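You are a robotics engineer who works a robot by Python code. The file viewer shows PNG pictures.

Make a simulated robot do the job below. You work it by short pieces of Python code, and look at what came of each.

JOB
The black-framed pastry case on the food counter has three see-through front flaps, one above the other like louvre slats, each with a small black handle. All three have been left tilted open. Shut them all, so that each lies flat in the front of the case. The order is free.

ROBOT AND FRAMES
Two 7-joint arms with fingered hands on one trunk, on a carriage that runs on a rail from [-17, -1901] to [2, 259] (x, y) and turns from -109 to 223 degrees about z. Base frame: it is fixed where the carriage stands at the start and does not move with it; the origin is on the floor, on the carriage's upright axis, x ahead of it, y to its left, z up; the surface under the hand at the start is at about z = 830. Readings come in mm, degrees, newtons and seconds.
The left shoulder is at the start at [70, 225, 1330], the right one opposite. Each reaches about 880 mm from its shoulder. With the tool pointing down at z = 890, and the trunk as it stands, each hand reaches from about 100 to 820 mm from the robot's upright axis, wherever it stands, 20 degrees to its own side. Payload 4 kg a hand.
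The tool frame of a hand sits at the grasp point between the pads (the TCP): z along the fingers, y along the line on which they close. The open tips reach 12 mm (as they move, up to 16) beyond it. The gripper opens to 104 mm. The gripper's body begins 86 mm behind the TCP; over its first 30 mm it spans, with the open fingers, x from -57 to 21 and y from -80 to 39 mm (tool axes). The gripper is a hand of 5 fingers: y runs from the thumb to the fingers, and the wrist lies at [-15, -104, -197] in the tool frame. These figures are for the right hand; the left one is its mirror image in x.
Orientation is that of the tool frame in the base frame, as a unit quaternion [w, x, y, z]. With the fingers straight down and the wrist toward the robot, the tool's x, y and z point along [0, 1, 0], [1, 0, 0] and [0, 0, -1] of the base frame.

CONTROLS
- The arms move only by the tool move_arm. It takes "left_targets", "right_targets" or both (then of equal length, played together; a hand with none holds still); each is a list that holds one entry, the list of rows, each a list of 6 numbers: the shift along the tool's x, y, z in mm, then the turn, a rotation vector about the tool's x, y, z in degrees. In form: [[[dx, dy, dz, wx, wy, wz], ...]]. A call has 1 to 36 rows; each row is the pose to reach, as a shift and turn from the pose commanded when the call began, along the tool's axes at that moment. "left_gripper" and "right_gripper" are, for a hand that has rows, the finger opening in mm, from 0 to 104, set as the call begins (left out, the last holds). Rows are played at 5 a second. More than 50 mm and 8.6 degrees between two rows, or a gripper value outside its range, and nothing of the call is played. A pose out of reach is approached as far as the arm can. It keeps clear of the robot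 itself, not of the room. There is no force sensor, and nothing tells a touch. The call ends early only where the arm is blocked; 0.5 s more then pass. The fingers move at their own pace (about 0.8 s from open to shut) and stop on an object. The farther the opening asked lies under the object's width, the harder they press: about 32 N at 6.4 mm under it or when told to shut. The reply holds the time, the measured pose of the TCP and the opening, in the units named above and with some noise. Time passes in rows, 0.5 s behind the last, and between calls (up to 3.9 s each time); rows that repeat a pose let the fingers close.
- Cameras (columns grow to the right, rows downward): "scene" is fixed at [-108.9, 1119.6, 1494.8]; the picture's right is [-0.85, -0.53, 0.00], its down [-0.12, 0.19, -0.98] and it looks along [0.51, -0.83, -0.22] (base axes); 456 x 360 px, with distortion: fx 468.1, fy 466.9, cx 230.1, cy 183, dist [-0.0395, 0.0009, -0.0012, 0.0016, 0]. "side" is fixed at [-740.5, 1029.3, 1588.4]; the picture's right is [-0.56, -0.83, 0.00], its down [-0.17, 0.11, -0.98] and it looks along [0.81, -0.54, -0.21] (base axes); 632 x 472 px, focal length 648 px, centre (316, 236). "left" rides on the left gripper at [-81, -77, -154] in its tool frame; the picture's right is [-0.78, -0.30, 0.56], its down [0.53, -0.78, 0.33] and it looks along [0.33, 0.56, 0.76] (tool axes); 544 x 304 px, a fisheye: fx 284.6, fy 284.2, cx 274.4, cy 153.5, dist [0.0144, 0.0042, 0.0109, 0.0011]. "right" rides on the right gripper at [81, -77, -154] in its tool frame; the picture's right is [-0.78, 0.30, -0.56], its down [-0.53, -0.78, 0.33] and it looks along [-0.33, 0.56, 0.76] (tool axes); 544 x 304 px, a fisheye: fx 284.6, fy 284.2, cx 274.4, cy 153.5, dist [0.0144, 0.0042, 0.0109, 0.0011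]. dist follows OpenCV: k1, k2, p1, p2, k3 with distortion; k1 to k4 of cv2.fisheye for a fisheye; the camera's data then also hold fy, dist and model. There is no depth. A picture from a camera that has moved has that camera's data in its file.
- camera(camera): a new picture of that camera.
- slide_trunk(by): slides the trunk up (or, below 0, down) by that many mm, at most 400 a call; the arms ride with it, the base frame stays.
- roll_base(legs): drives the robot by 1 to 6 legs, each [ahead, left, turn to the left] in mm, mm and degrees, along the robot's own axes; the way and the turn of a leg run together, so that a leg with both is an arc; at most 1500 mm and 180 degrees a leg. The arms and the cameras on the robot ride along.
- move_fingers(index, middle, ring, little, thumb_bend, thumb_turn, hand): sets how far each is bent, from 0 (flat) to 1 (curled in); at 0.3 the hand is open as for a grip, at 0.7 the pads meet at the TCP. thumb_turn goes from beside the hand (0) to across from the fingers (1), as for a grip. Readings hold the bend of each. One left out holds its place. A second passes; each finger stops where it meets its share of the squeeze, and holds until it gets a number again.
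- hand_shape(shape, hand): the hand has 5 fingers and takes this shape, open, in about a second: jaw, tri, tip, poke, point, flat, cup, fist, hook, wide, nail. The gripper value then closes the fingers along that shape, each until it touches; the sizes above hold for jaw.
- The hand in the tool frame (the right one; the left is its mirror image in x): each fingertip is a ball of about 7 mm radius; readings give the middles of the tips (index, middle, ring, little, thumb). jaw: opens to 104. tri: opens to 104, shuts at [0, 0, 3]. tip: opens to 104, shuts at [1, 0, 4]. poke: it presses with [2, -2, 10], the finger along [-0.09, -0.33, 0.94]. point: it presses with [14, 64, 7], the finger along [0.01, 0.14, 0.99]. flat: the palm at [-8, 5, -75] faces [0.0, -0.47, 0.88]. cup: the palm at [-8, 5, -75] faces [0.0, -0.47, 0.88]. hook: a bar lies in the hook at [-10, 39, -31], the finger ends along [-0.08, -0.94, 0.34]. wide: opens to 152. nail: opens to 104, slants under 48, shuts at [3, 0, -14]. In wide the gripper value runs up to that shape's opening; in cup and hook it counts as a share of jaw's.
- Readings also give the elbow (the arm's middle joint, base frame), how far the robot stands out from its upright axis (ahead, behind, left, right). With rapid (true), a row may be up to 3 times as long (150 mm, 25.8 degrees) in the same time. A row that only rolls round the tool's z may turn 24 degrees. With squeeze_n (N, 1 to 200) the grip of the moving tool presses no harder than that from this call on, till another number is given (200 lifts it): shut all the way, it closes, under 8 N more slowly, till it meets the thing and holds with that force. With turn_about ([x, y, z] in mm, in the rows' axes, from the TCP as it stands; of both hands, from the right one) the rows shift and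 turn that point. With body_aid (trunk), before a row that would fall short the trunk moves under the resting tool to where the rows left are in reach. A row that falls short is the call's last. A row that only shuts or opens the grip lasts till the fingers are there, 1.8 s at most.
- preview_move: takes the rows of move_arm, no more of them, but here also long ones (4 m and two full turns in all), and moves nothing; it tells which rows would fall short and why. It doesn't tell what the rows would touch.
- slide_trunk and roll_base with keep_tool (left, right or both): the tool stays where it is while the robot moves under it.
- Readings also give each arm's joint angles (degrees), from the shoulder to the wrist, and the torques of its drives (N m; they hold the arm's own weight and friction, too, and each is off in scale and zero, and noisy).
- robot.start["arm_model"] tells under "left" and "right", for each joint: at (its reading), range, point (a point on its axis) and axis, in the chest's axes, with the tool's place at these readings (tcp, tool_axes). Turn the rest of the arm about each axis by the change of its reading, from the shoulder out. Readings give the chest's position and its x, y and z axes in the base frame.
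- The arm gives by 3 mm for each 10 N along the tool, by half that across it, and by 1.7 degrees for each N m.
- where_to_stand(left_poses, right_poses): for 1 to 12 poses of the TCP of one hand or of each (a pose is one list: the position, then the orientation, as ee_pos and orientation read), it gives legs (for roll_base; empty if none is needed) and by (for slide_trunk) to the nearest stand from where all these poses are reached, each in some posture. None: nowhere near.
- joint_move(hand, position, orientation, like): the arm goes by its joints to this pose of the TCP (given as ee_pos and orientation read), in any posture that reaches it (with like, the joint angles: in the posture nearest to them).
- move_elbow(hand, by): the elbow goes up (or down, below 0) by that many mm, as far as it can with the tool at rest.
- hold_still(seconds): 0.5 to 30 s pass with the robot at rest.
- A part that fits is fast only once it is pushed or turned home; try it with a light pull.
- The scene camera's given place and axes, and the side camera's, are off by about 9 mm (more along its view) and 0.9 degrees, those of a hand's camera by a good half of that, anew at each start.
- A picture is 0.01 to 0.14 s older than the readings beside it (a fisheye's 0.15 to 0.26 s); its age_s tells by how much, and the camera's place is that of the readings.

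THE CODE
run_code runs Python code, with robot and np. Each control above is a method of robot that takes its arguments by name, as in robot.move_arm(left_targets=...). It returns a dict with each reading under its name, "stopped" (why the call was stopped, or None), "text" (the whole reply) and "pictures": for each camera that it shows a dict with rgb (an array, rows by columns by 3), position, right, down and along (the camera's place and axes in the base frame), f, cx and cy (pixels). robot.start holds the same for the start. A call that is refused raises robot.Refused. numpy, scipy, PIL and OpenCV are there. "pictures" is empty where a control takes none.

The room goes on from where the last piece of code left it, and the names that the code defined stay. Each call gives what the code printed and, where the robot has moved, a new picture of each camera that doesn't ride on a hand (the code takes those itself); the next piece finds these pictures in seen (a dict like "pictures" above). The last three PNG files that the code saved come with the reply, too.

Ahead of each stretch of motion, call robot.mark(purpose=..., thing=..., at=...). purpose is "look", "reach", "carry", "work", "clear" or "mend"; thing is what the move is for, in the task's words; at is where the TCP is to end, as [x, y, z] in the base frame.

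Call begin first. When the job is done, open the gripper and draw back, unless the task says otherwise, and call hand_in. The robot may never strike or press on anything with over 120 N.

Request:
begin()

```text
The code runs in /workdir/runs/start0.
clock: 0.0
left_ee_pos: [481.5, 416.6, 1431.7]
left_orientation: [-0.001, 0.707, 0.707, 0.0]
left_finger_gap: 104.0
left_shape: jaw
left_bend: [0.3, 0.3, 0.3, 0.3, 0.3, 0.97]
left_fingertips: [[-6.1, 58.4, 2.6], [10.5, 58.7, 3.4], [28.6, 60.2, 0.4], [43.3, 56.8, -18.2], [-0.2, -59.3, 2.2]]
left_joint angles: [-3.2, 118.4, 31.8, 94.9, 110.7, -76.9, 19.5]
left_joint torques: [5.85, 10.63, 7.76, -2.74, -0.36, 0.76, 0.02]
left_elbow: [96.9, 521.8, 1499.2]
right_ee_pos: [518.5, -39.7, 1473.4]
right_orientation: [0.0, 0.707, 0.707, -0.001]
right_finger_gap: 103.4
right_shape: jaw
right_bend: [0.3, 0.3, 0.3, 0.3, 0.3, 0.97]
right_fingertips: [[6.0, 57.6, 3.3], [-11.1, 59.6, 3.1], [-28.3, 58.9, 0.4], [-42.6, 57.2, -19.1], [0.4, -59.2, 2.1]]
right_joint angles: [124.0, 20.2, -74.4, 84.9, -94.2, 104.2, -116.2]
right_joint torques: [14.46, -0.14, 7.47, -3.03, -0.73, -0.41, 0.1]
right_elbow: [336.1, -322.6, 1517.3]
trunk travel left (down, up): [-825.0, 115.0]
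robot x, y, heading: [0.3, -3.1, 0.4]
stands out: [595.0, 228.0, 594.0, 2122.0]
chest position: [0.1, -0.1, 1330.4]
chest axes: [[1.0, 0.0, 0.0], [0.0, 1.0, 0.0], [0.0, 0.0, 1.0]]
at 0 s; pictures: scene, side
```

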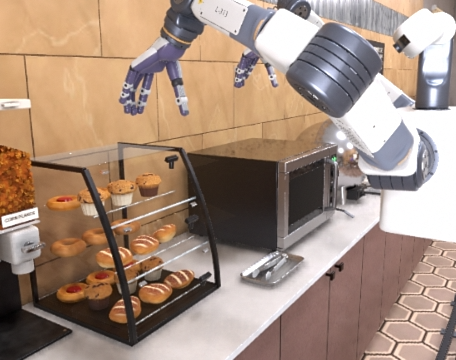

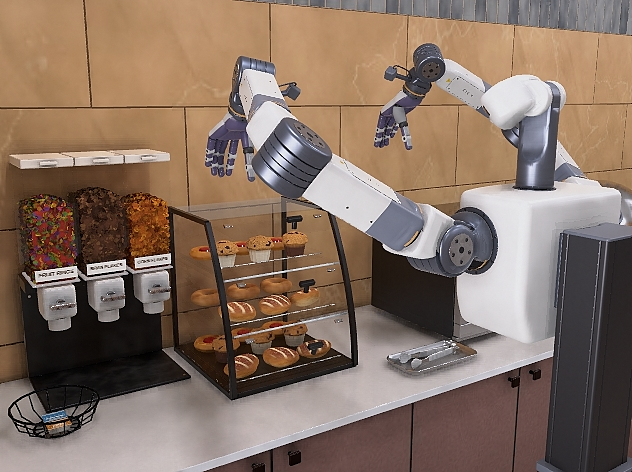

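```python
from PIL import Image
import cv2
print(robot.start.keys())
print(robot.start['arm_model'])
P={}
for c in ['scene','side','left','right']:
    r=robot.camera(camera=c)
    P[c]=r['pictures'][c]
    print(c,{k:v for k,v in P[c].items() if k!='rgb'})
def save(rgb,name,box=None,s=1):
    im=Image.fromarray(np.asarray(rgb).astype(np.uint8))
    if box: im=im.crop(box)
    im=im.resize((int(im.width*s),int(im.height*s)),Image.LANCZOS)
    im.save(name)
save(P['scene']['rgb'],'a.png',(10,120,250,360),4.5)
save(P['side']['rgb'],'b.png',(150,180,390,420),4.5)
save(np.vstack([P['left']['rgb'],P['right']['rgb']]),'c.png',None,2)
```

```text
dict_keys(['stopped', 'text', 'clock', 'left_ee_pos', 'left_orientation', 'left_finger_gap', 'left_shape', 'left_bend', 'left_fingertips', 'left_joint angles', 'left_joint torques', 'left_elbow', 'right_ee_pos', 'right_orientation', 'right_finger_gap', 'right_shape', 'right_bend', 'right_fingertips', 'right_joint angles', 'right_joint torques', 'right_elbow', 'trunk travel left (down, up)', 'robot x, y, heading', 'stands out', 'chest position', 'chest axes', 'pictures', 'arm_model'])
{'left': {'at': [-3.24, 118.42, 31.77, 94.86, 110.72, -76.92, 19.52], 'range': [[-66.0, 170.0], [-23.0, 147.0], [-147.0, 147.0], [2.0, 144.0], [-164.0, 164.0], [-115.0, 115.0], [-172.0, 172.0]], 'point': [[70.0, 155.0, 0.0], [70.0, 225.0, 0.0], [72.7, 314.7, 48.5], [96.6, 519.0, 169.8], [187.7, 502.9, 218.2], [376.9, 432.4, 299.2], [410.0, 432.4, 255.3]], 'axis': [[0.0, -1.0, 0.0], [0.9984, 0.0, -0.0565], [-0.0269, -0.8795, -0.4752], [0.4834, 0.4046, -0.7763], [-0.8696, 0.3241, -0.3725], [-0.2654, -0.943, -0.2009], [-0.6025, -0.0005, 0.7981]], 'slides': [False, False, False, False, False, False, False], 'tcp': [481.5, 417.5, 102.1], 'tool_axes': [[-0.0014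, 1.0, -0.0004], [1.0, 0.0014, 0.0008], [0.0008, -0.0004, -1.0]]}, 'right': {'at': [124.03, 20.24, -74.42, 84.89, -94.18, 104.17, -116.24], 'range': [[-66.0, 170.0], [-23.0, 147.0], [-147.0, 147.0], [2.0, 144.0], [-164.0, 164.0], [-115.0, 115.0], [-172.0, 172.0]], 'point': [[70.0, -155.0, 0.0], [70.0, -225.0, 0.0], [149.3, -260.3, 53.6], [336.8, -324.6, 186.7], [372.0, -244.1, 243.0], [414.4, -54.9, 341.8], [447.5, -54.8, 297.9]], 'axis': [[0.0, -1.0, 0.0], [0.5596, 0.0, -0.8287], [0.7776, -0.346, 0.5251], [-0.6161, -0.2521, 0.7463], [0.1946, 0.8693, 0.4543], [-0.7163, 0.4424, -0.5397], [0.6021, 0.0008, -0.7984]], 'slides': [False, False, False, False, False, False, False], 'tcp': [518.9, -39.7, 144.6], 'tool_axes': [[-0.0003, 1.0, 0.0008], [1.0, 0.0003, 0.0004], [0.0004, 0.0008, -1.0]]}}
scene {'position': array([-108.9, 1119.6, 1494.8]), 'right': array([-0.8496, -0.5274,  0.    ]), 'down': array([-0.1156,  0.1862, -0.9757]), 'along': array([ 0.5146, -0.829 , -0.2191]), 'f': 468.1, 'cx': 230.1, 'cy': 183.0, 'fy': 466.9, 'dist': array([-0.0395,  0.0009, -0.0012,  0.0016,  0.    ]), 'model': 'radial', 'age_s': 0.11}
side {'position': array([-740.5, 1029.3, 1588.4]), 'right': array([-0.5552, -0.8317,  0.    ]), 'down': array([-0.1721,  0.1149, -0.9784]), 'along': array([ 0.8137, -0.5432, -0.207 ]), 'f': 648.4, 'cx': 316.0, 'cy': 236.0, 'age_s': 0.101}
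left {'position': array([ 405. ,  335. , 1586.6]), 'right': array([-0.295 , -0.7769, -0.5562]), 'down': array([-0.7773,  0.5336, -0.3333]), 'along': array([ 0.5558,  0.334 , -0.7614]), 'f': 284.6, 'cx': 274.4, 'cy': 153.5, 'fy': 284.2, 'dist': array([0.0144, 0.0042, 0.0109, 0.0011]), 'model': 'fisheye', 'age_s': 0.232}
right {'position': array([ 441.3,   41.7, 1628.9]), 'right': array([ 0.2954, -0.777 ,  0.5558]), 'down': array([-0.7765, -0.5343, -0.3342]), 'along': array([ 0.5566, -0.3329, -0.7611]), 'f': 284.6, 'cx': 274.4, 'cy': 153.5, 'fy': 284.2, 'dist': array([0.0144, 0.0042, 0.0109, 0.0011]), 'model': 'fisheye', 'age_s': 0.207}
at 0 s; pictures: a.png, b.png, c.png
```

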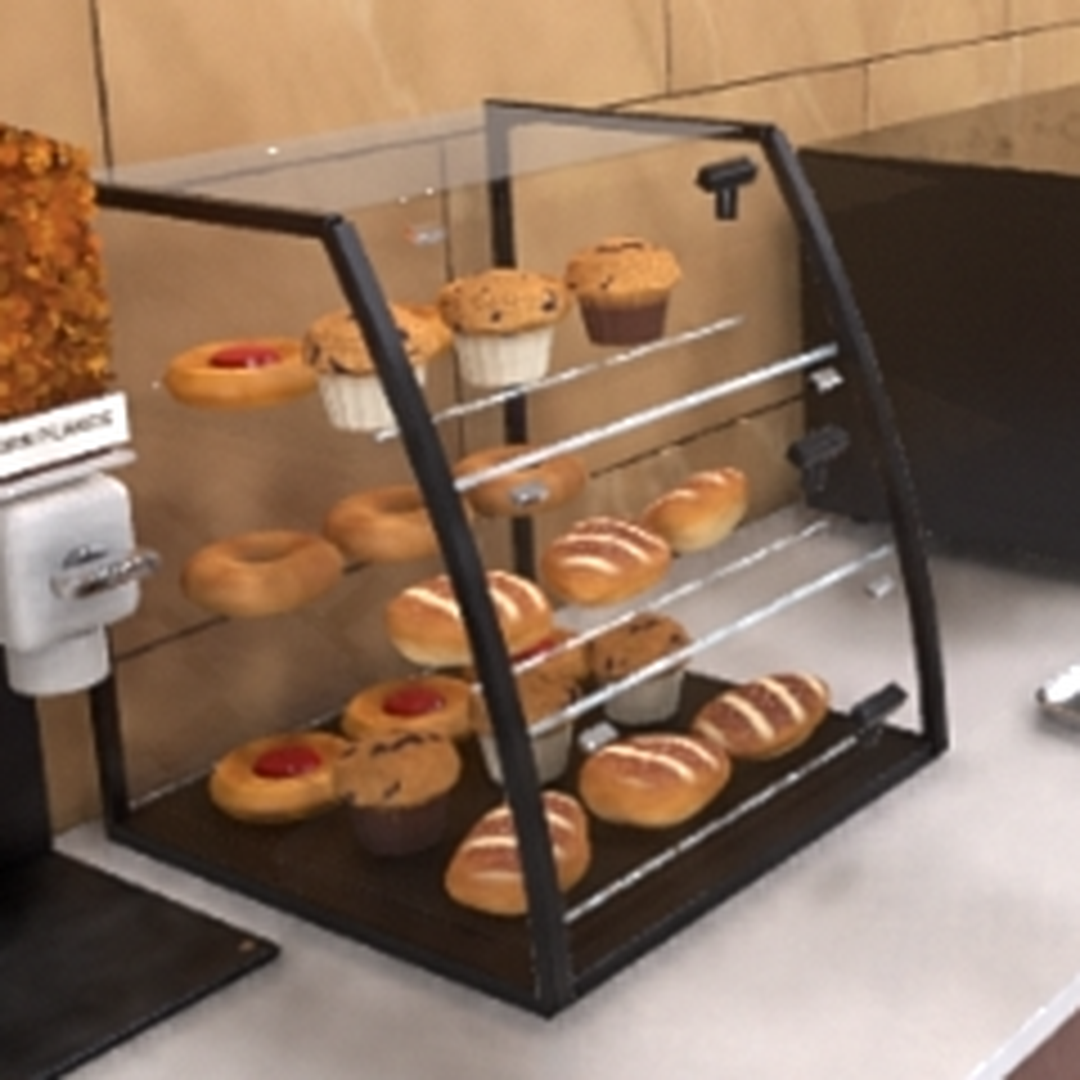

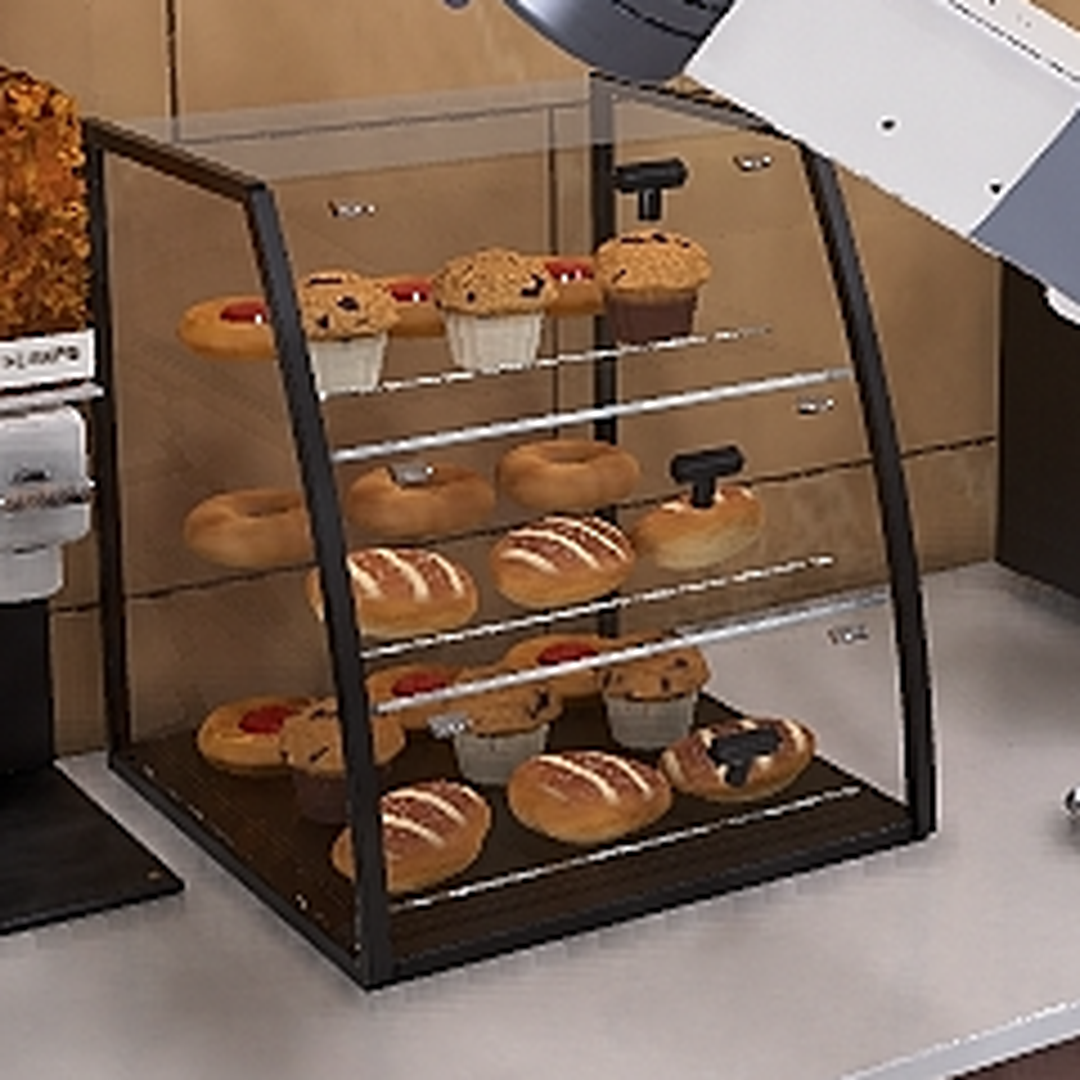

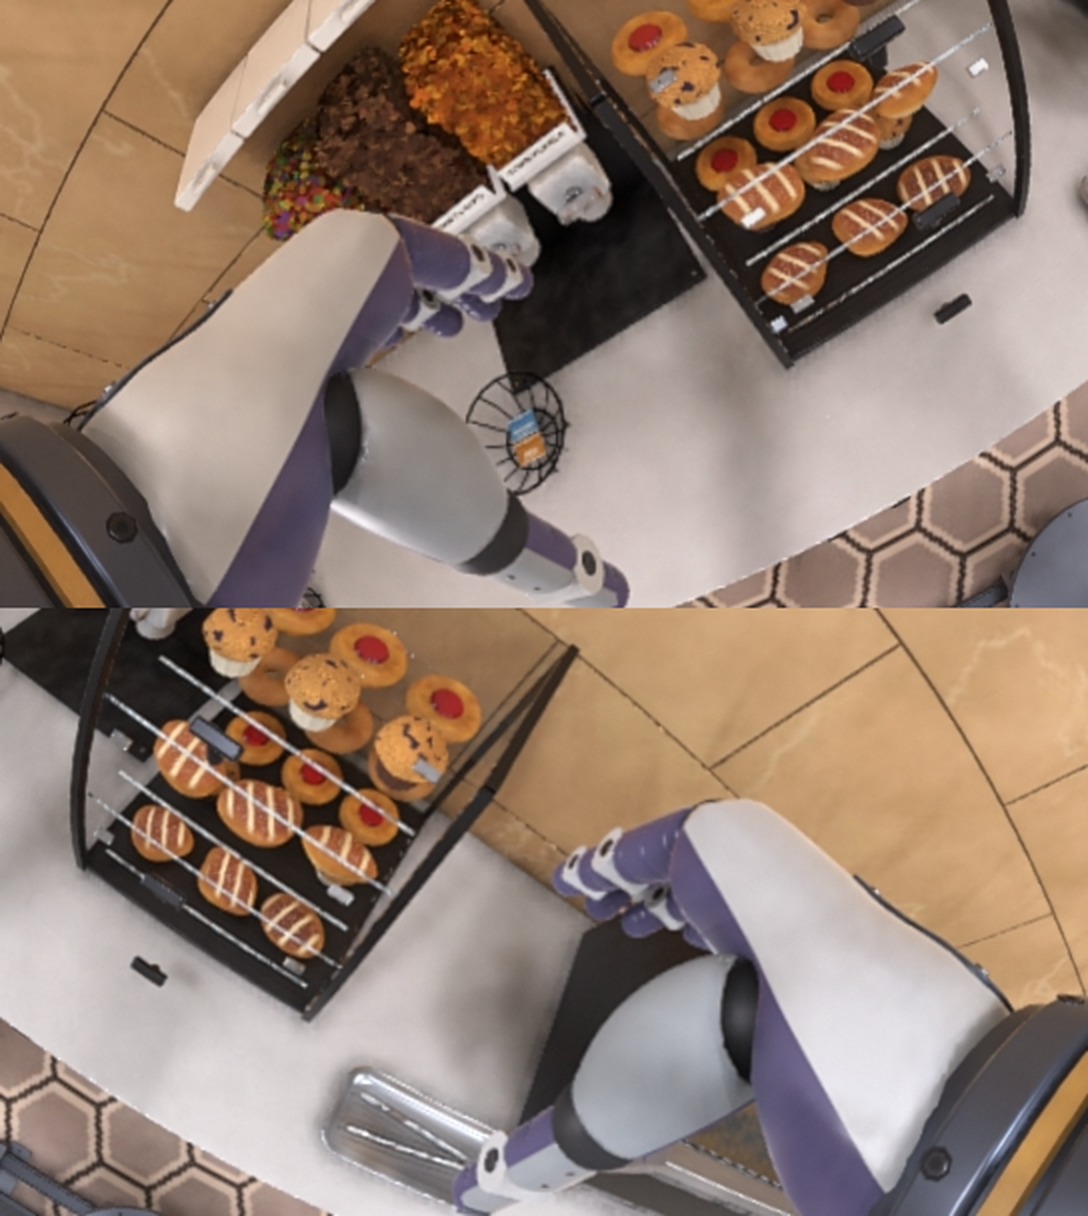

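```python
def avg(c,n=6):
    rs=[robot.camera(camera=c)['pictures'][c] for i in range(n)]
    p=dict(rs[0]); p['rgb']=np.mean([np.asarray(r['rgb']).astype(float) for r in rs],0)
    p['position']=np.mean([r['position'] for r in rs],0)
    return p
for c in P: P[c]=avg(c)
save(P['left']['rgb'],'a.png',(280,0,544,200),5)
save(P['right']['rgb'],'b.png',(20,0,310,230),5)
```

```text
at 0 s; pictures: a.png, b.png
```

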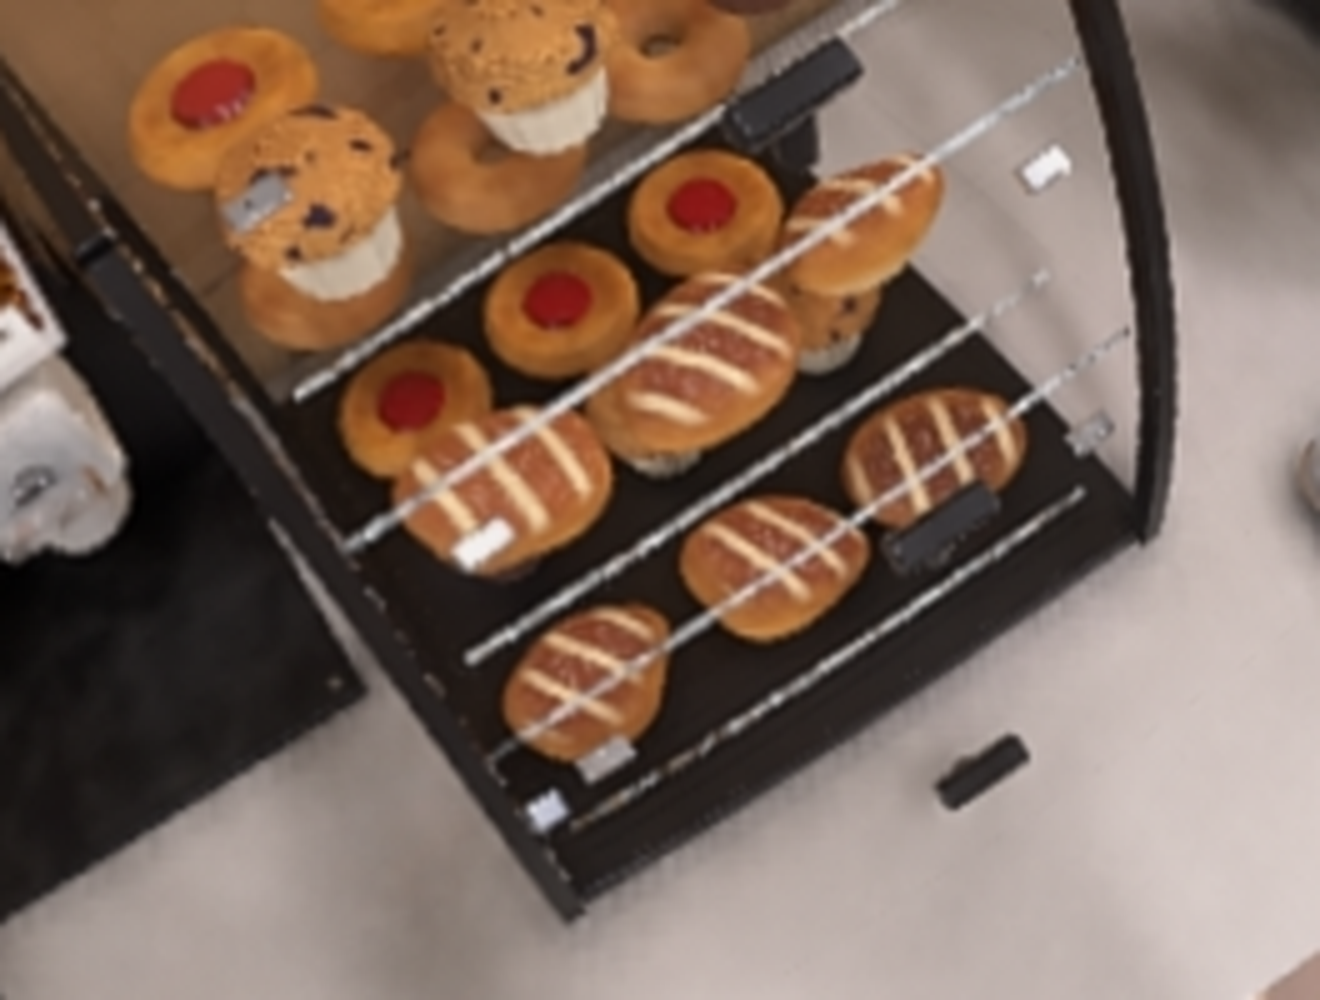

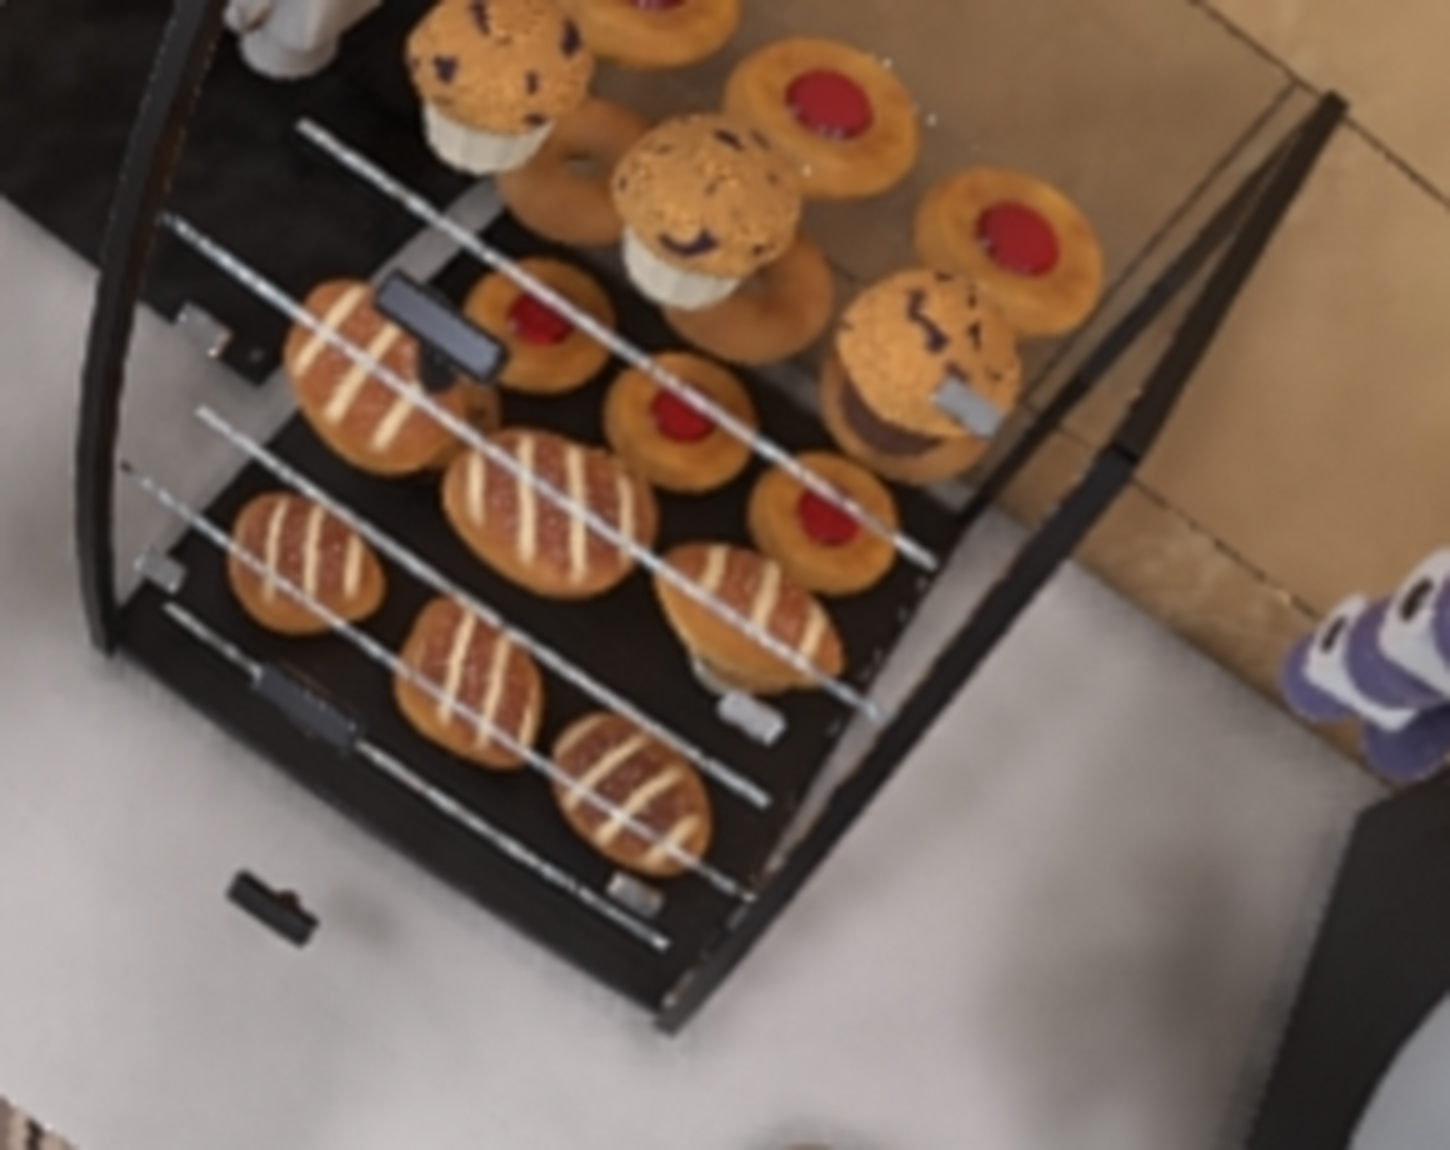

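```python
from scipy.optimize import least_squares
from scipy.spatial.transform import Rotation as Rot
def proj(p,X,dp=np.zeros(6)):
    R=np.array([p['right'],p['down'],p['along']],float)
    R=Rot.from_rotvec(np.radians(dp[3:])).as_matrix()@R
    Xc=(np.atleast_2d(X)-np.asarray(p['position'])-dp[:3])@R.T
    x=Xc[:,0]/Xc[:,2]; y=Xc[:,1]/Xc[:,2]
    m=p.get('model'); fy=p.get('fy',p['f'])
    if m=='fisheye':
        k=p['dist']; r=np.hypot(Xc[:,0],Xc[:,1]); th=np.arctan2(r,Xc[:,2])
        td=th*(1+k[0]*th**2+k[1]*th**4+k[2]*th**6+k[3]*th**8)
        x=Xc[:,0]/r*td; y=Xc[:,1]/r*td
    elif m=='radial':
        k1,k2,p1,p2,k3=p['dist']; r2=x*x+y*y; g=1+k1*r2+k2*r2**2+k3*r2**3
        x,y=x*g+2*p1*x*y+p2*(r2+2*x*x), y*g+p1*(r2+2*y*y)+2*p2*x*y
    return np.c_[p['f']*x+p['cx'],fy*y+p['cy']]
raw={'scene':((10,120),4.5,dict(H1=(727,175),H2=(820,446),H3=(879,705),FBL=(553,1012),FBR=(942,750),TFL=(337,222),TFR=(768,130),TBR=(490,103),g1L=(425,236),g2L=(527,494),g2R=(826,379),g3L=(598,737),g3R=(879,587),S1=(727,215),s1L=(378,437),s1R=(742,320),s2R=(828,523))),
'side':((150,180),4.5,dict(H1=(650,176),H2=(707,463),H3=(744,745),FBL=(372,988),FBR=(930,835),TFL=(258,188),TBR=(595,75),g1L=(352,209),g1R=(753,162),g2L=(412,473),g2R=(815,406),g3L=(449,724),g3R=(848,634),S1=(650,216),S2=(702,502),S3=(735,778),s1R=(770,330),s2R=(833,561),s3R=(860,790))),
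'left':((280,0),5,dict(H1=(795,92),H2=(942,527),H3=(982,771),FBL=(572,918),FBR=(1150,540),TFL=(95,250),g1L=(258,201),g2L=(483,543),g2R=(1045,168),g3L=(606,759),g3R=(1090,433),s1L=(295,397),s2L=(467,660),s2R=(1045,275),s3R=(1082,492),b1L=(345,548),b1R=(1082,63),b2L=(492,760),b2R=(1128,332))),
'right':((20,0),5,dict(H1=(441,326),H2=(306,708),H3=(272,908),FBL=(108,652),FBR=(668,1030),TFR=(1125,455),TBR=(1337,100),g1R=(968,407),g2L=(203,330),g2R=(752,717),g3L=(160,570),g3R=(635,893),s1L=(300,123),s1R=(935,565),s2L=(199,410),s2R=(768,802),s3R=(667,945),b1L=(163,217),b1R=(883,718),b2L=(122,466),b2R=(750,898)))}
obs=[(c,n,np.array(o)+np.array(uv)/s-0.5) for c,(o,s,d) in raw.items() for n,uv in d.items()]
names=sorted({n for c,n,u in obs if sum(1 for o in obs if o[1]==n)>1})
obs=[o for o in obs if o[1] in names]
cams=list(raw)
sig={'scene':[9]*3+[.9]*3,'side':[9]*3+[.9]*3,'left':[4]*3+[.5]*3,'right':[4]*3+[.5]*3}
def res(v):
    D=v[:24].reshape(4,6); X=v[24:].reshape(-1,3); r=[]
    for c,n,u in obs: r+=list((proj(P[c],X[names.index(n)],D[cams.index(c)])[0]-u)/0.6)
    for i,c in enumerate(cams): r+=list(D[i]/np.array(sig[c])*1.5)
    return np.array(r)
v0=np.r_[np.zeros(24),np.tile([600,200,1000.],len(names))]
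s=least_squares(res,v0,loss='soft_l1')
D=dict(zip(cams,s.x[:24].reshape(4,6))); X=dict(zip(names,s.x[24:].reshape(-1,3)))
np.set_printoptions(precision=1,suppress=True,linewidth=160)
for c in D: print(c,D[c].round(2).tolist())
for n in X: print(n,X[n],[ (c,(proj(P[c],X[n],D[c])[0]-u).round(1).tolist()) for c,m,u in obs if m==n])
```

```text
scene [-4.25, 1.54, 3.26, 0.24, -0.09, -0.45]
side [3.05, -0.03, 0.57, 0.03, 0.14, 0.12]
left [0.26, 0.07, -0.23, 0.07, -0.22, 0.28]
right [-0.11, -0.36, -0.45, -0.06, -0.21, -0.15]
FBL [644.  364.8 845.2] [('scene', [0.6, 0.3]), ('side', [0.3, -0.0]), ('left', [-0.3, -0.1]), ('right', [-0.1, -1.0])]
FBR [637.  -19.3 849.3] [('scene', [0.0, 0.3]), ('side', [-0.4, -0.2]), ('left', [0.2, -0.3]), ('right', [-0.1, 0.2])]
H1 [ 655.7  171.4 1288. ] [('scene', [0.1, -0.0]), ('side', [0.3, -0.1]), ('left', [-0.6, -0.1]), ('right', [-0.0, 0.3])]
H2 [ 593.8  173.  1132.7] [('scene', [-0.3, -0.1]), ('side', [0.3, 0.2]), ('left', [0.2, 0.0]), ('right', [-0.1, -0.2])]
H3 [555.8 173.2 977.7] [('scene', [-0.4, -0.0]), ('side', [0.2, -0.1]), ('left', [0.0, 0.3]), ('right', [0.1, 0.0])]
S1 [ 657.2  171.5 1264.1] [('scene', [-0.0, -0.0]), ('side', [-0.0, 0.0])]
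TBR [1039.4  -20.8 1281.6] [('scene', [-0.2, -0.1]), ('side', [0.7, 0.3]), ('right', [-0.0, -0.3])]
TFL [ 773.2  361.4 1281.6] [('scene', [0.0, -0.1]), ('side', [-0.1, 0.1]), ('left', [0.1, 0.0])]
TFR [ 772.1  -20.3 1279.4] [('scene', [0.5, 0.3]), ('right', [0.0, -0.3])]
b1L [ 717.9  354.2 1139.4] [('left', [0.1, 0.1]), ('right', [0.0, -0.1])]
b1R [ 714.3  -10.9 1138.2] [('left', [-0.3, -0.3]), ('right', [-0.2, 0.5])]
b2L [ 674.7  353.8 1003.7] [('left', [-0.2, -0.2]), ('right', [-0.1, 0.2])]
b2R [674.2 -11.9 998.9] [('left', [-0.0, -0.0]), ('right', [-0.0, 0.1])]
g1L [ 763.6  308.2 1265.4] [('scene', [-0.0, -0.2]), ('side', [-0.3, 0.0]), ('left', [0.2, 0.0])]
g1R [ 759.9   32.1 1266.4] [('side', [0.1, 0.0]), ('right', [-0.0, -0.1])]
g2L [ 694.9  309.4 1125. ] [('scene', [0.2, -0.0]), ('side', [-0.6, -0.2]), ('left', [0.0, 0.0]), ('right', [0.1, 0.2])]
g2R [ 691.2   32.7 1125.3] [('scene', [-0.1, 0.3]), ('side', [-0.2, -0.4]), ('left', [0.2, 0.2]), ('right', [0.1, 0.1])]
g3L [651.3 310.1 988.5] [('scene', [0.1, 0.1]), ('side', [-0.0, -0.1]), ('left', [0.0, 0.1]), ('right', [0.1, -0.1])]
g3R [649.9  35.  988.5] [('scene', [-0.0, -0.2]), ('side', [-0.0, 0.1]), ('left', [-0.2, -0.0]), ('right', [-0.0, 0.2])]
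s1L [ 782.5  337.4 1152.7] [('scene', [-0.3, -0.3]), ('left', [0.0, 0.1]), ('right', [0.0, 0.3])]
s1R [ 782.5    4.  1149.6] [('scene', [0.2, -0.1]), ('side', [-0.0, 0.2]), ('right', [0.0, -0.1])]
s2L [ 716.6  339.4 1014.7] [('left', [0.2, 0.2]), ('right', [0.1, -0.3])]
s2R [ 714.4    3.7 1012.4] [('scene', [-0.2, -0.1]), ('side', [-0.8, 0.1]), ('left', [0.5, -0.0]), ('right', [0.0, 0.1])]
s3R [673.    5.3 872.3] [('side', [0.7, -0.0]), ('left', [-0.3, 0.1]), ('right', [-0.0, -0.2])]
at 0 s; pictures: none, as the robot has not moved
```

```python
for c in P: P[c]=avg(c,24)
def enh(c,box,s,name,lo=2,hi=98):
    a=P[c]['rgb'][box[1]:box[3],box[0]:box[2]].astype(np.float32)
    g=np.log(a.mean(2)+5)
    g=cv2.resize(g,None,fx=s,fy=s,interpolation=cv2.INTER_CUBIC)
    gx=cv2.Sobel(cv2.GaussianBlur(g,(0,0),s*0.7),cv2.CV_32F,1,0); gy=cv2.Sobel(cv2.GaussianBlur(g,(0,0),s*0.7),cv2.CV_32F,0,1)
    m=np.hypot(gx,gy)*s/8
    Image.fromarray(np.clip(m/0.03*255,0,255).astype(np.uint8)).save(name)
enh('right',(20,0,310,260),4,'a.png')
enh('left',(280,0,544,230),4,'b.png')
save(P['side']['rgb'],'c.png',(200,195,370,405),6)
```

```text
at 0 s; pictures: a.png, b.png, c.png
```

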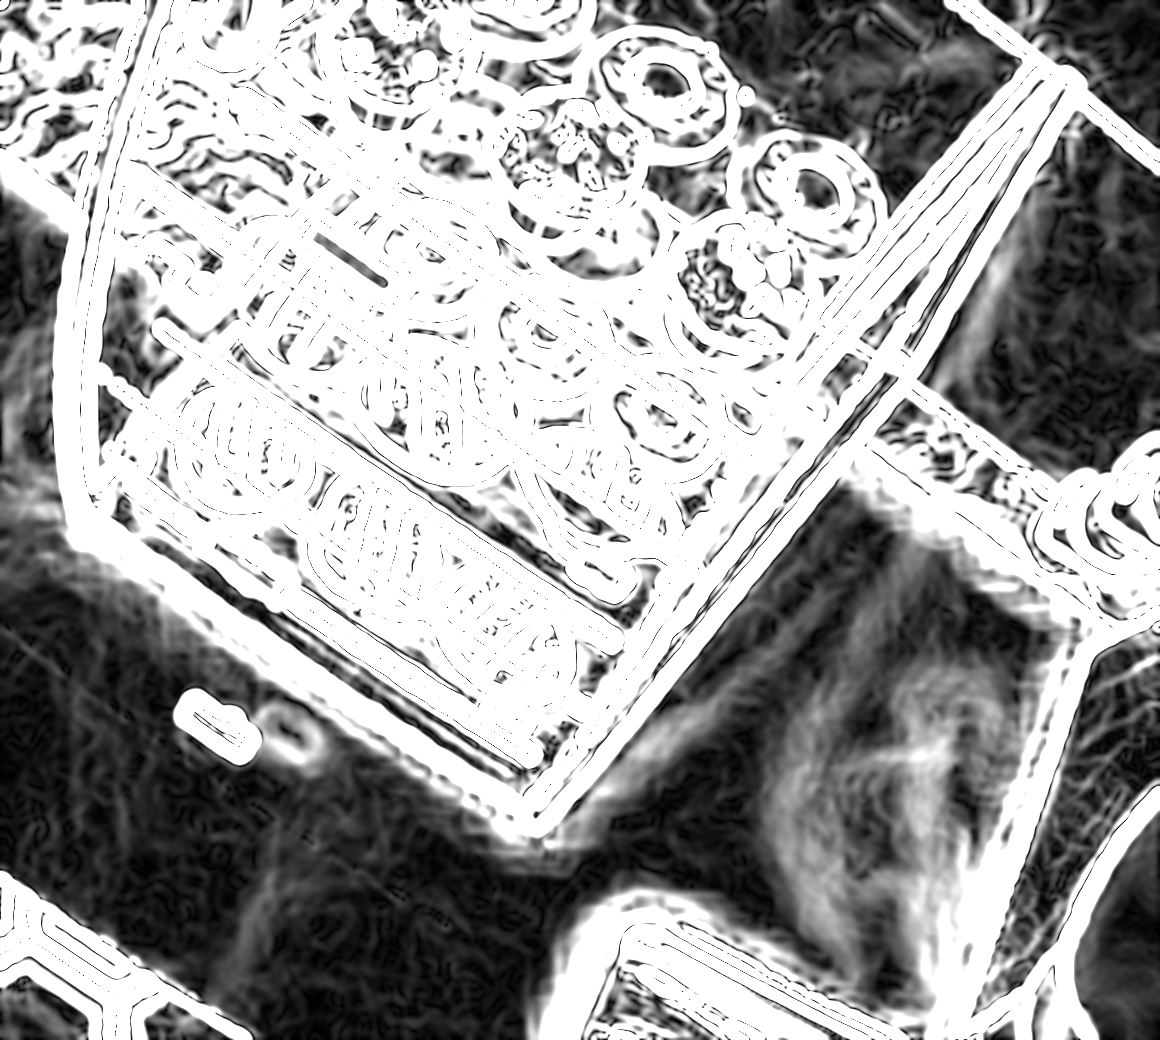

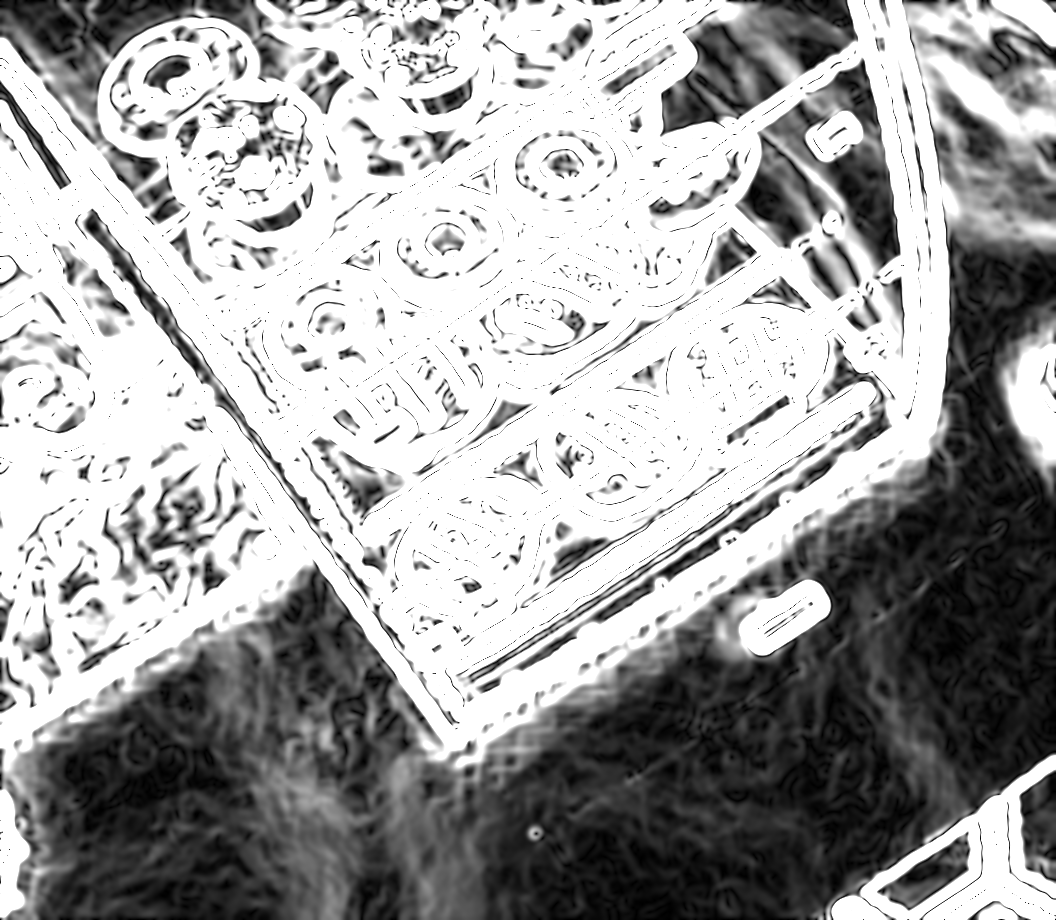

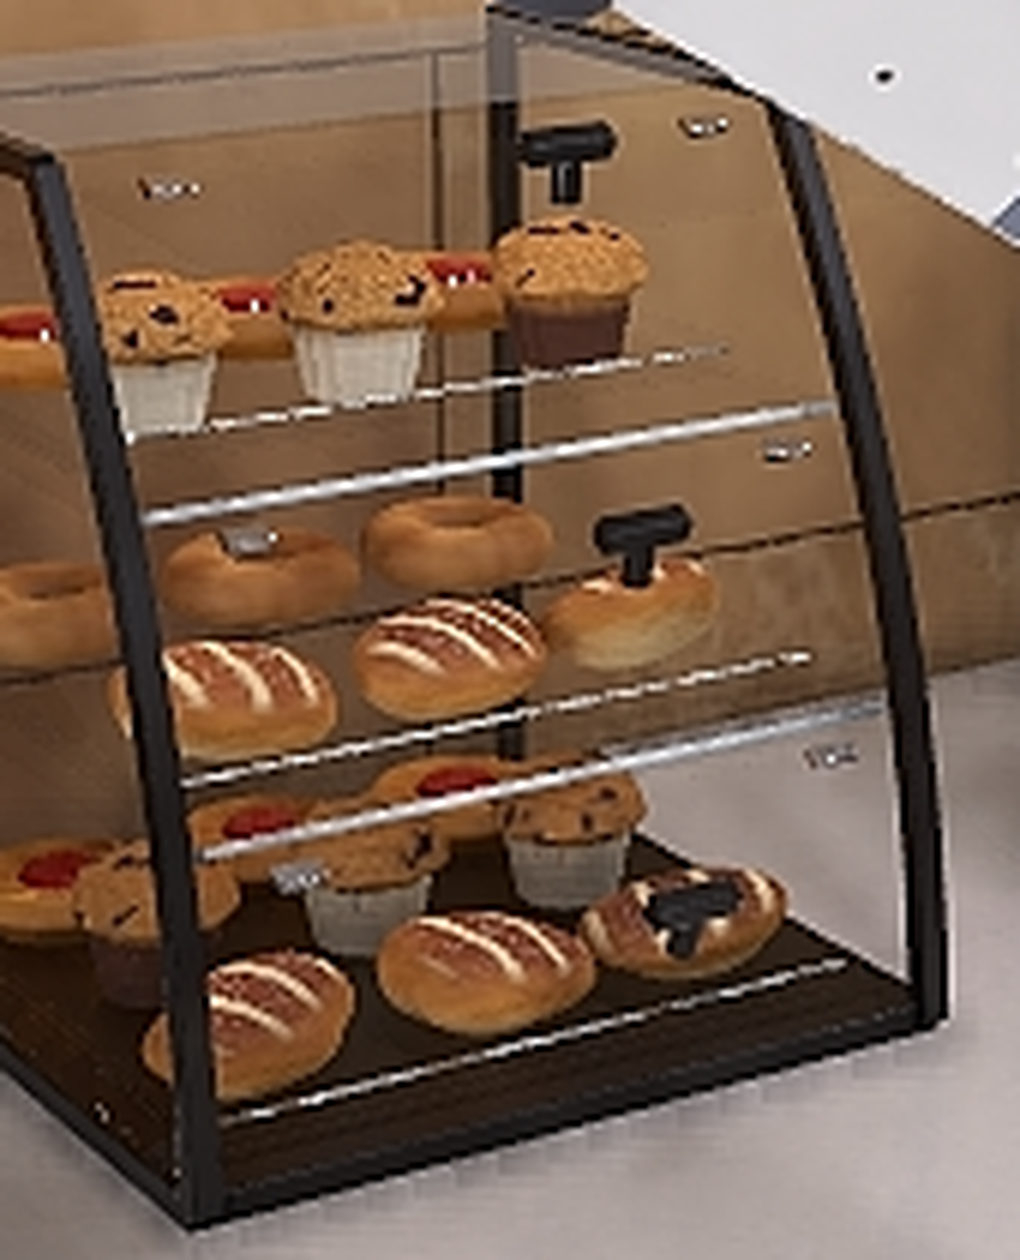

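```python
def onplane(c,uv,ax,val,x0=(650,170,1000)):
    idx=[i for i in range(3) if i!=ax]
    def f(v):
        X=np.zeros(3); X[ax]=val; X[idx]=v
        return proj(P[c],X,D[c])[0]-uv
    r=least_squares(f,np.array(x0,float)[idx]); X=np.zeros(3); X[ax]=val; X[idx]=r.x; return X
# edge of flap 3
eo=[('right',np.array([20,0])+np.array(u)/4-.5) for u in [(5,633),(260,808),(400,893)]]+[('left',np.array([280,0])+np.array(u)/4-.5) for u in [(630,780),(800,668),(955,560)]]
yaw=-0.01
def f(v):
    return np.concatenate([proj(P[c],[v[0]+0.01*(v[2+i]-172),v[2+i],v[1]],D[c])[0]-u for i,(c,u) in enumerate(eo)])
r=least_squares(f,[530,940]+[170]*6); print(r.x,r.fun)
for z in (920,940,960): print(z,[onplane(c,u,2,z)[0].round(1) for c,u in eo])
# frame curve
for u in [(45,165),(85,330),(128,520),(160,690),(185,860),(197,1020),(200,1200)]:
    print('side L',onplane('side',np.array([200,195])+np.array(u)/6-.5,1,361))
for u in [(790,125),(830,270),(862,420),(888,570),(908,710),(924,860),(930,1010)]:
    print('side R',onplane('side',np.array([200,195])+np.array(u)/6-.5,1,-20))
for u in [(345,235),(392,360),(440,490),(478,610),(510,735),(535,860),(552,990)]:
    print('scene L',onplane('scene',np.array([10,120])+np.array(u)/4.5-.5,1,361))
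for n,u in dict(S1=(567,200),S2=(636,584),S3=(680,952),H1=(567,143),H2=(643,526),H3=(692,903)).items():
    print(n,onplane('side',np.array([200,195])+np.array(u)/6-.5,1,172.5))
save(P['scene']['rgb'],'a.png',(145,140,235,300),8)
```

```text
[534.5 949.1 318.4 133.1  39.3 289.  175.3  63.7] [ 0.7 -1.  -0.1  0.2 -0.5  0.8 -0.2 -0.3  0.1  0.2  0.1  0.1]
920 [np.float64(537.1), np.float64(538.7), np.float64(539.5), np.float64(540.7), np.float64(541.0), np.float64(539.6)]
940 [np.float64(534.4), np.float64(536.0), np.float64(536.7), np.float64(536.6), np.float64(536.9), np.float64(535.6)]
960 [np.float64(531.7), np.float64(533.2), np.float64(533.9), np.float64(532.6), np.float64(532.9), np.float64(531.6)]
side L [ 772.6  361.  1280. ]
side L [ 737.3  361.  1214.8]
side L [ 700.4  361.  1140.4]
side L [ 674.1  361.  1073.3]
side L [ 654.8  361.  1004.7]
side L [647.5 361.  936.3]
side L [649.3 361.  854.5]
side R [ 764.5  -20.  1261.3]
side R [ 730.6  -20.  1196.5]
side R [ 703.5  -20.  1128.9]
side R [ 681.5  -20.  1060.7]
side R [664.3 -20.  996.4]
side R [650.2 -20.  926.2]
side R [643.8 -20.  852.9]
scene L [ 768.2  361.  1274.4]
scene L [ 738.6  361.  1208.4]
scene L [ 708.8  361.  1139.7]
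scene L [ 686.2  361.  1075.2]
scene L [ 668.4  361.  1006.1]
scene L [655.8 361.  934.5]
scene L [649.6 361.  856.1]
S1 [ 655.3  172.5 1263.8]
S2 [ 601.1  172.5 1106.4]
S3 [566.8 172.5 951.7]
H1 [ 655.   172.5 1288.7]
H2 [ 595.5  172.5 1133.3]
H3 [557.6 172.5 976.9]
at 0 s; pictures: a.png
```

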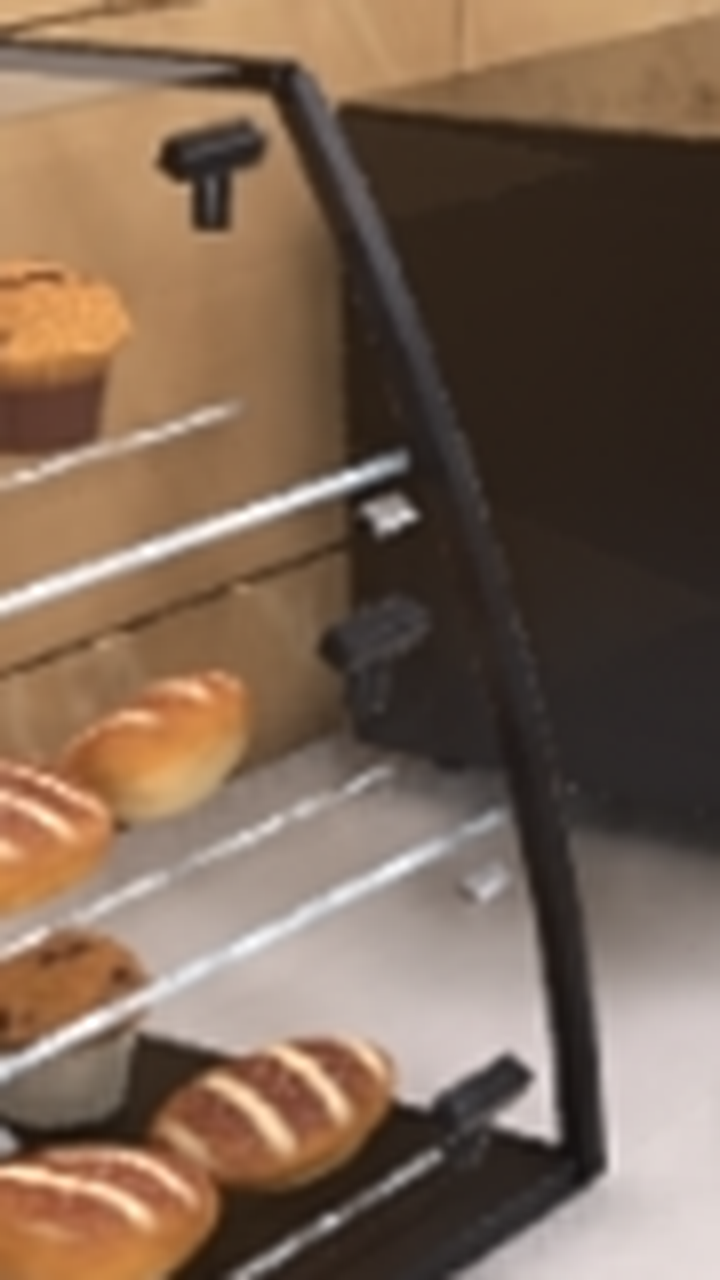

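```python
robot.mark(purpose='reach',thing='top flap of the pastry case',at=[668,255,1290])
r=robot.hand_shape(shape='poke',hand='left')
print(r['text'])
def q2R(q): return Rot.from_quat([q[1],q[2],q[3],q[0]]).as_matrix()
def Rth(th):
    t=np.radians(th); return np.array([[0,1,0],[np.cos(t),0,np.sin(t)],[np.sin(t),0,-np.cos(t)]]).T
cmd=[np.array([481.5,417.0,1432.0]),Rth(0)]
def rows_for(poses,c=None):
    c=c or cmd
    return [[*map(float,c[1].T@(p-c[0])),*map(float,np.degrees(Rot.from_matrix(c[1].T@R).as_rotvec()))] for p,R in poses]
tipc=np.array(r['left_fingertips'][0]); print(tipc)
HG={1:(770,1268),2:(702,1127),3:(660,991)}
PH0={1:2,2:11,3:23}; PHC={1:65.6,2:73.2,3:82.3}
Y=255
def tip_at(k,ph,rr,gap=0):
    a=np.radians(ph); u=np.array([-np.cos(a),-np.sin(a)]); n=np.array([-np.sin(a),np.cos(a)])
    q=np.array(HG[k])+rr*u+(7+gap)*n
    return np.array([q[0]+0.8,Y,q[1]])
def pose(tip,th):
    R=Rth(th); return (tip-R@tipc,R)
test=[pose(tip_at(1,2,100,25),20),pose(tip_at(1,35,100),35),pose(tip_at(1,66,100),48),pose(tip_at(2,11,95,30),32),pose(tip_at(2,40,95),40),pose(tip_at(2,73,95),52),pose(tip_at(3,23,92,30),38),pose(tip_at(3,50,92),45),pose(tip_at(3,82,92),54)]
for p,R in test: print(p)
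print(robot.preview_move(left_targets=[rows_for(test)])['text'])
save(robot.camera(camera='left')['pictures']['left']['rgb'],'a.png',None,2)
```

```text
clock: 1.6
left_ee_pos: [481.3, 416.5, 1431.8]
left_orientation: [0.0, 0.707, 0.707, 0.001]
left_finger_gap: 0.0
left_shape: poke
left_bend: [0.66, 0.92, 0.92, 0.93, 1.0, 0.92]
left_fingertips: [[-0.9, 6.8, 5.6], [9.8, -4.0, -45.3], [24.9, -7.2, -50.1], [37.9, -9.3, -57.2], [-12.5, 0.5, -36.8]]
left_joint angles: [-3.2, 118.4, 31.8, 94.9, 110.7, -76.9, 19.5]
left_joint torques: [5.54, 10.47, 7.89, -3.19, -0.28, 0.74, -0.04]
left_elbow: [96.9, 521.8, 1499.2]
right_ee_pos: [518.3, -39.7, 1473.4]
right_orientation: [-0.001, 0.707, 0.707, 0.0]
right_finger_gap: 103.4
right_shape: jaw
right_bend: [0.3, 0.3, 0.3, 0.3, 0.3, 0.97]
right_fingertips: [[6.0, 57.6, 3.3], [-11.1, 59.6, 3.1], [-28.3, 58.9, 0.4], [-42.6, 57.2, -19.1], [0.4, -59.2, 2.1]]
right_joint angles: [124.0, 20.2, -74.4, 84.9, -94.2, 104.2, -116.2]
right_joint torques: [14.92, -0.52, 7.62, -2.39, -0.64, -0.49, 0.11]
right_elbow: [336.1, -322.6, 1517.3]
trunk travel left (down, up): [-825.0, 115.0]
robot x, y, heading: [0.3, -3.1, 0.4]
stands out: [595.0, 228.0, 594.0, 2122.0]
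chest position: [0.0, -0.1, 1330.4]
chest axes: [[1.0, 0.0, 0.0001], [0.0, 1.0, 0.0], [-0.0001, 0.0, 1.0]]
[-0.9  6.8  5.6]
[ 661.4  255.9 1299.4]
[ 676.1  255.9 1217.1]
[ 715.   255.9 1178.2]
[ 593.8  255.9 1146.3]
[ 616.7  255.9 1071.2]
[ 659.7  255.9 1036.3]
[552.9 255.9 989.3]
[587.5 255.9 924.2]
[632.5 255.9 898.7]
left hand would fall short: row 6, 7, 8, 9 (row 6: joint 1, 2 at its end (1 is at the shoulder); short by 46.0 mm and 10.0 degrees; another posture of the arm reaches the last pose; with body_aid the robot looks for a place from which the rows are in reach)
left fingertips at the last pose, as now bent (base frame): [[641.0, 255.0, 902.0], [594.0, 265.0, 922.0], [589.0, 281.0, 923.0], [582.0, 294.0, 925.0], [604.0, 244.0, 921.0]]
at 2 s; pictures: scene, side, a.png
```

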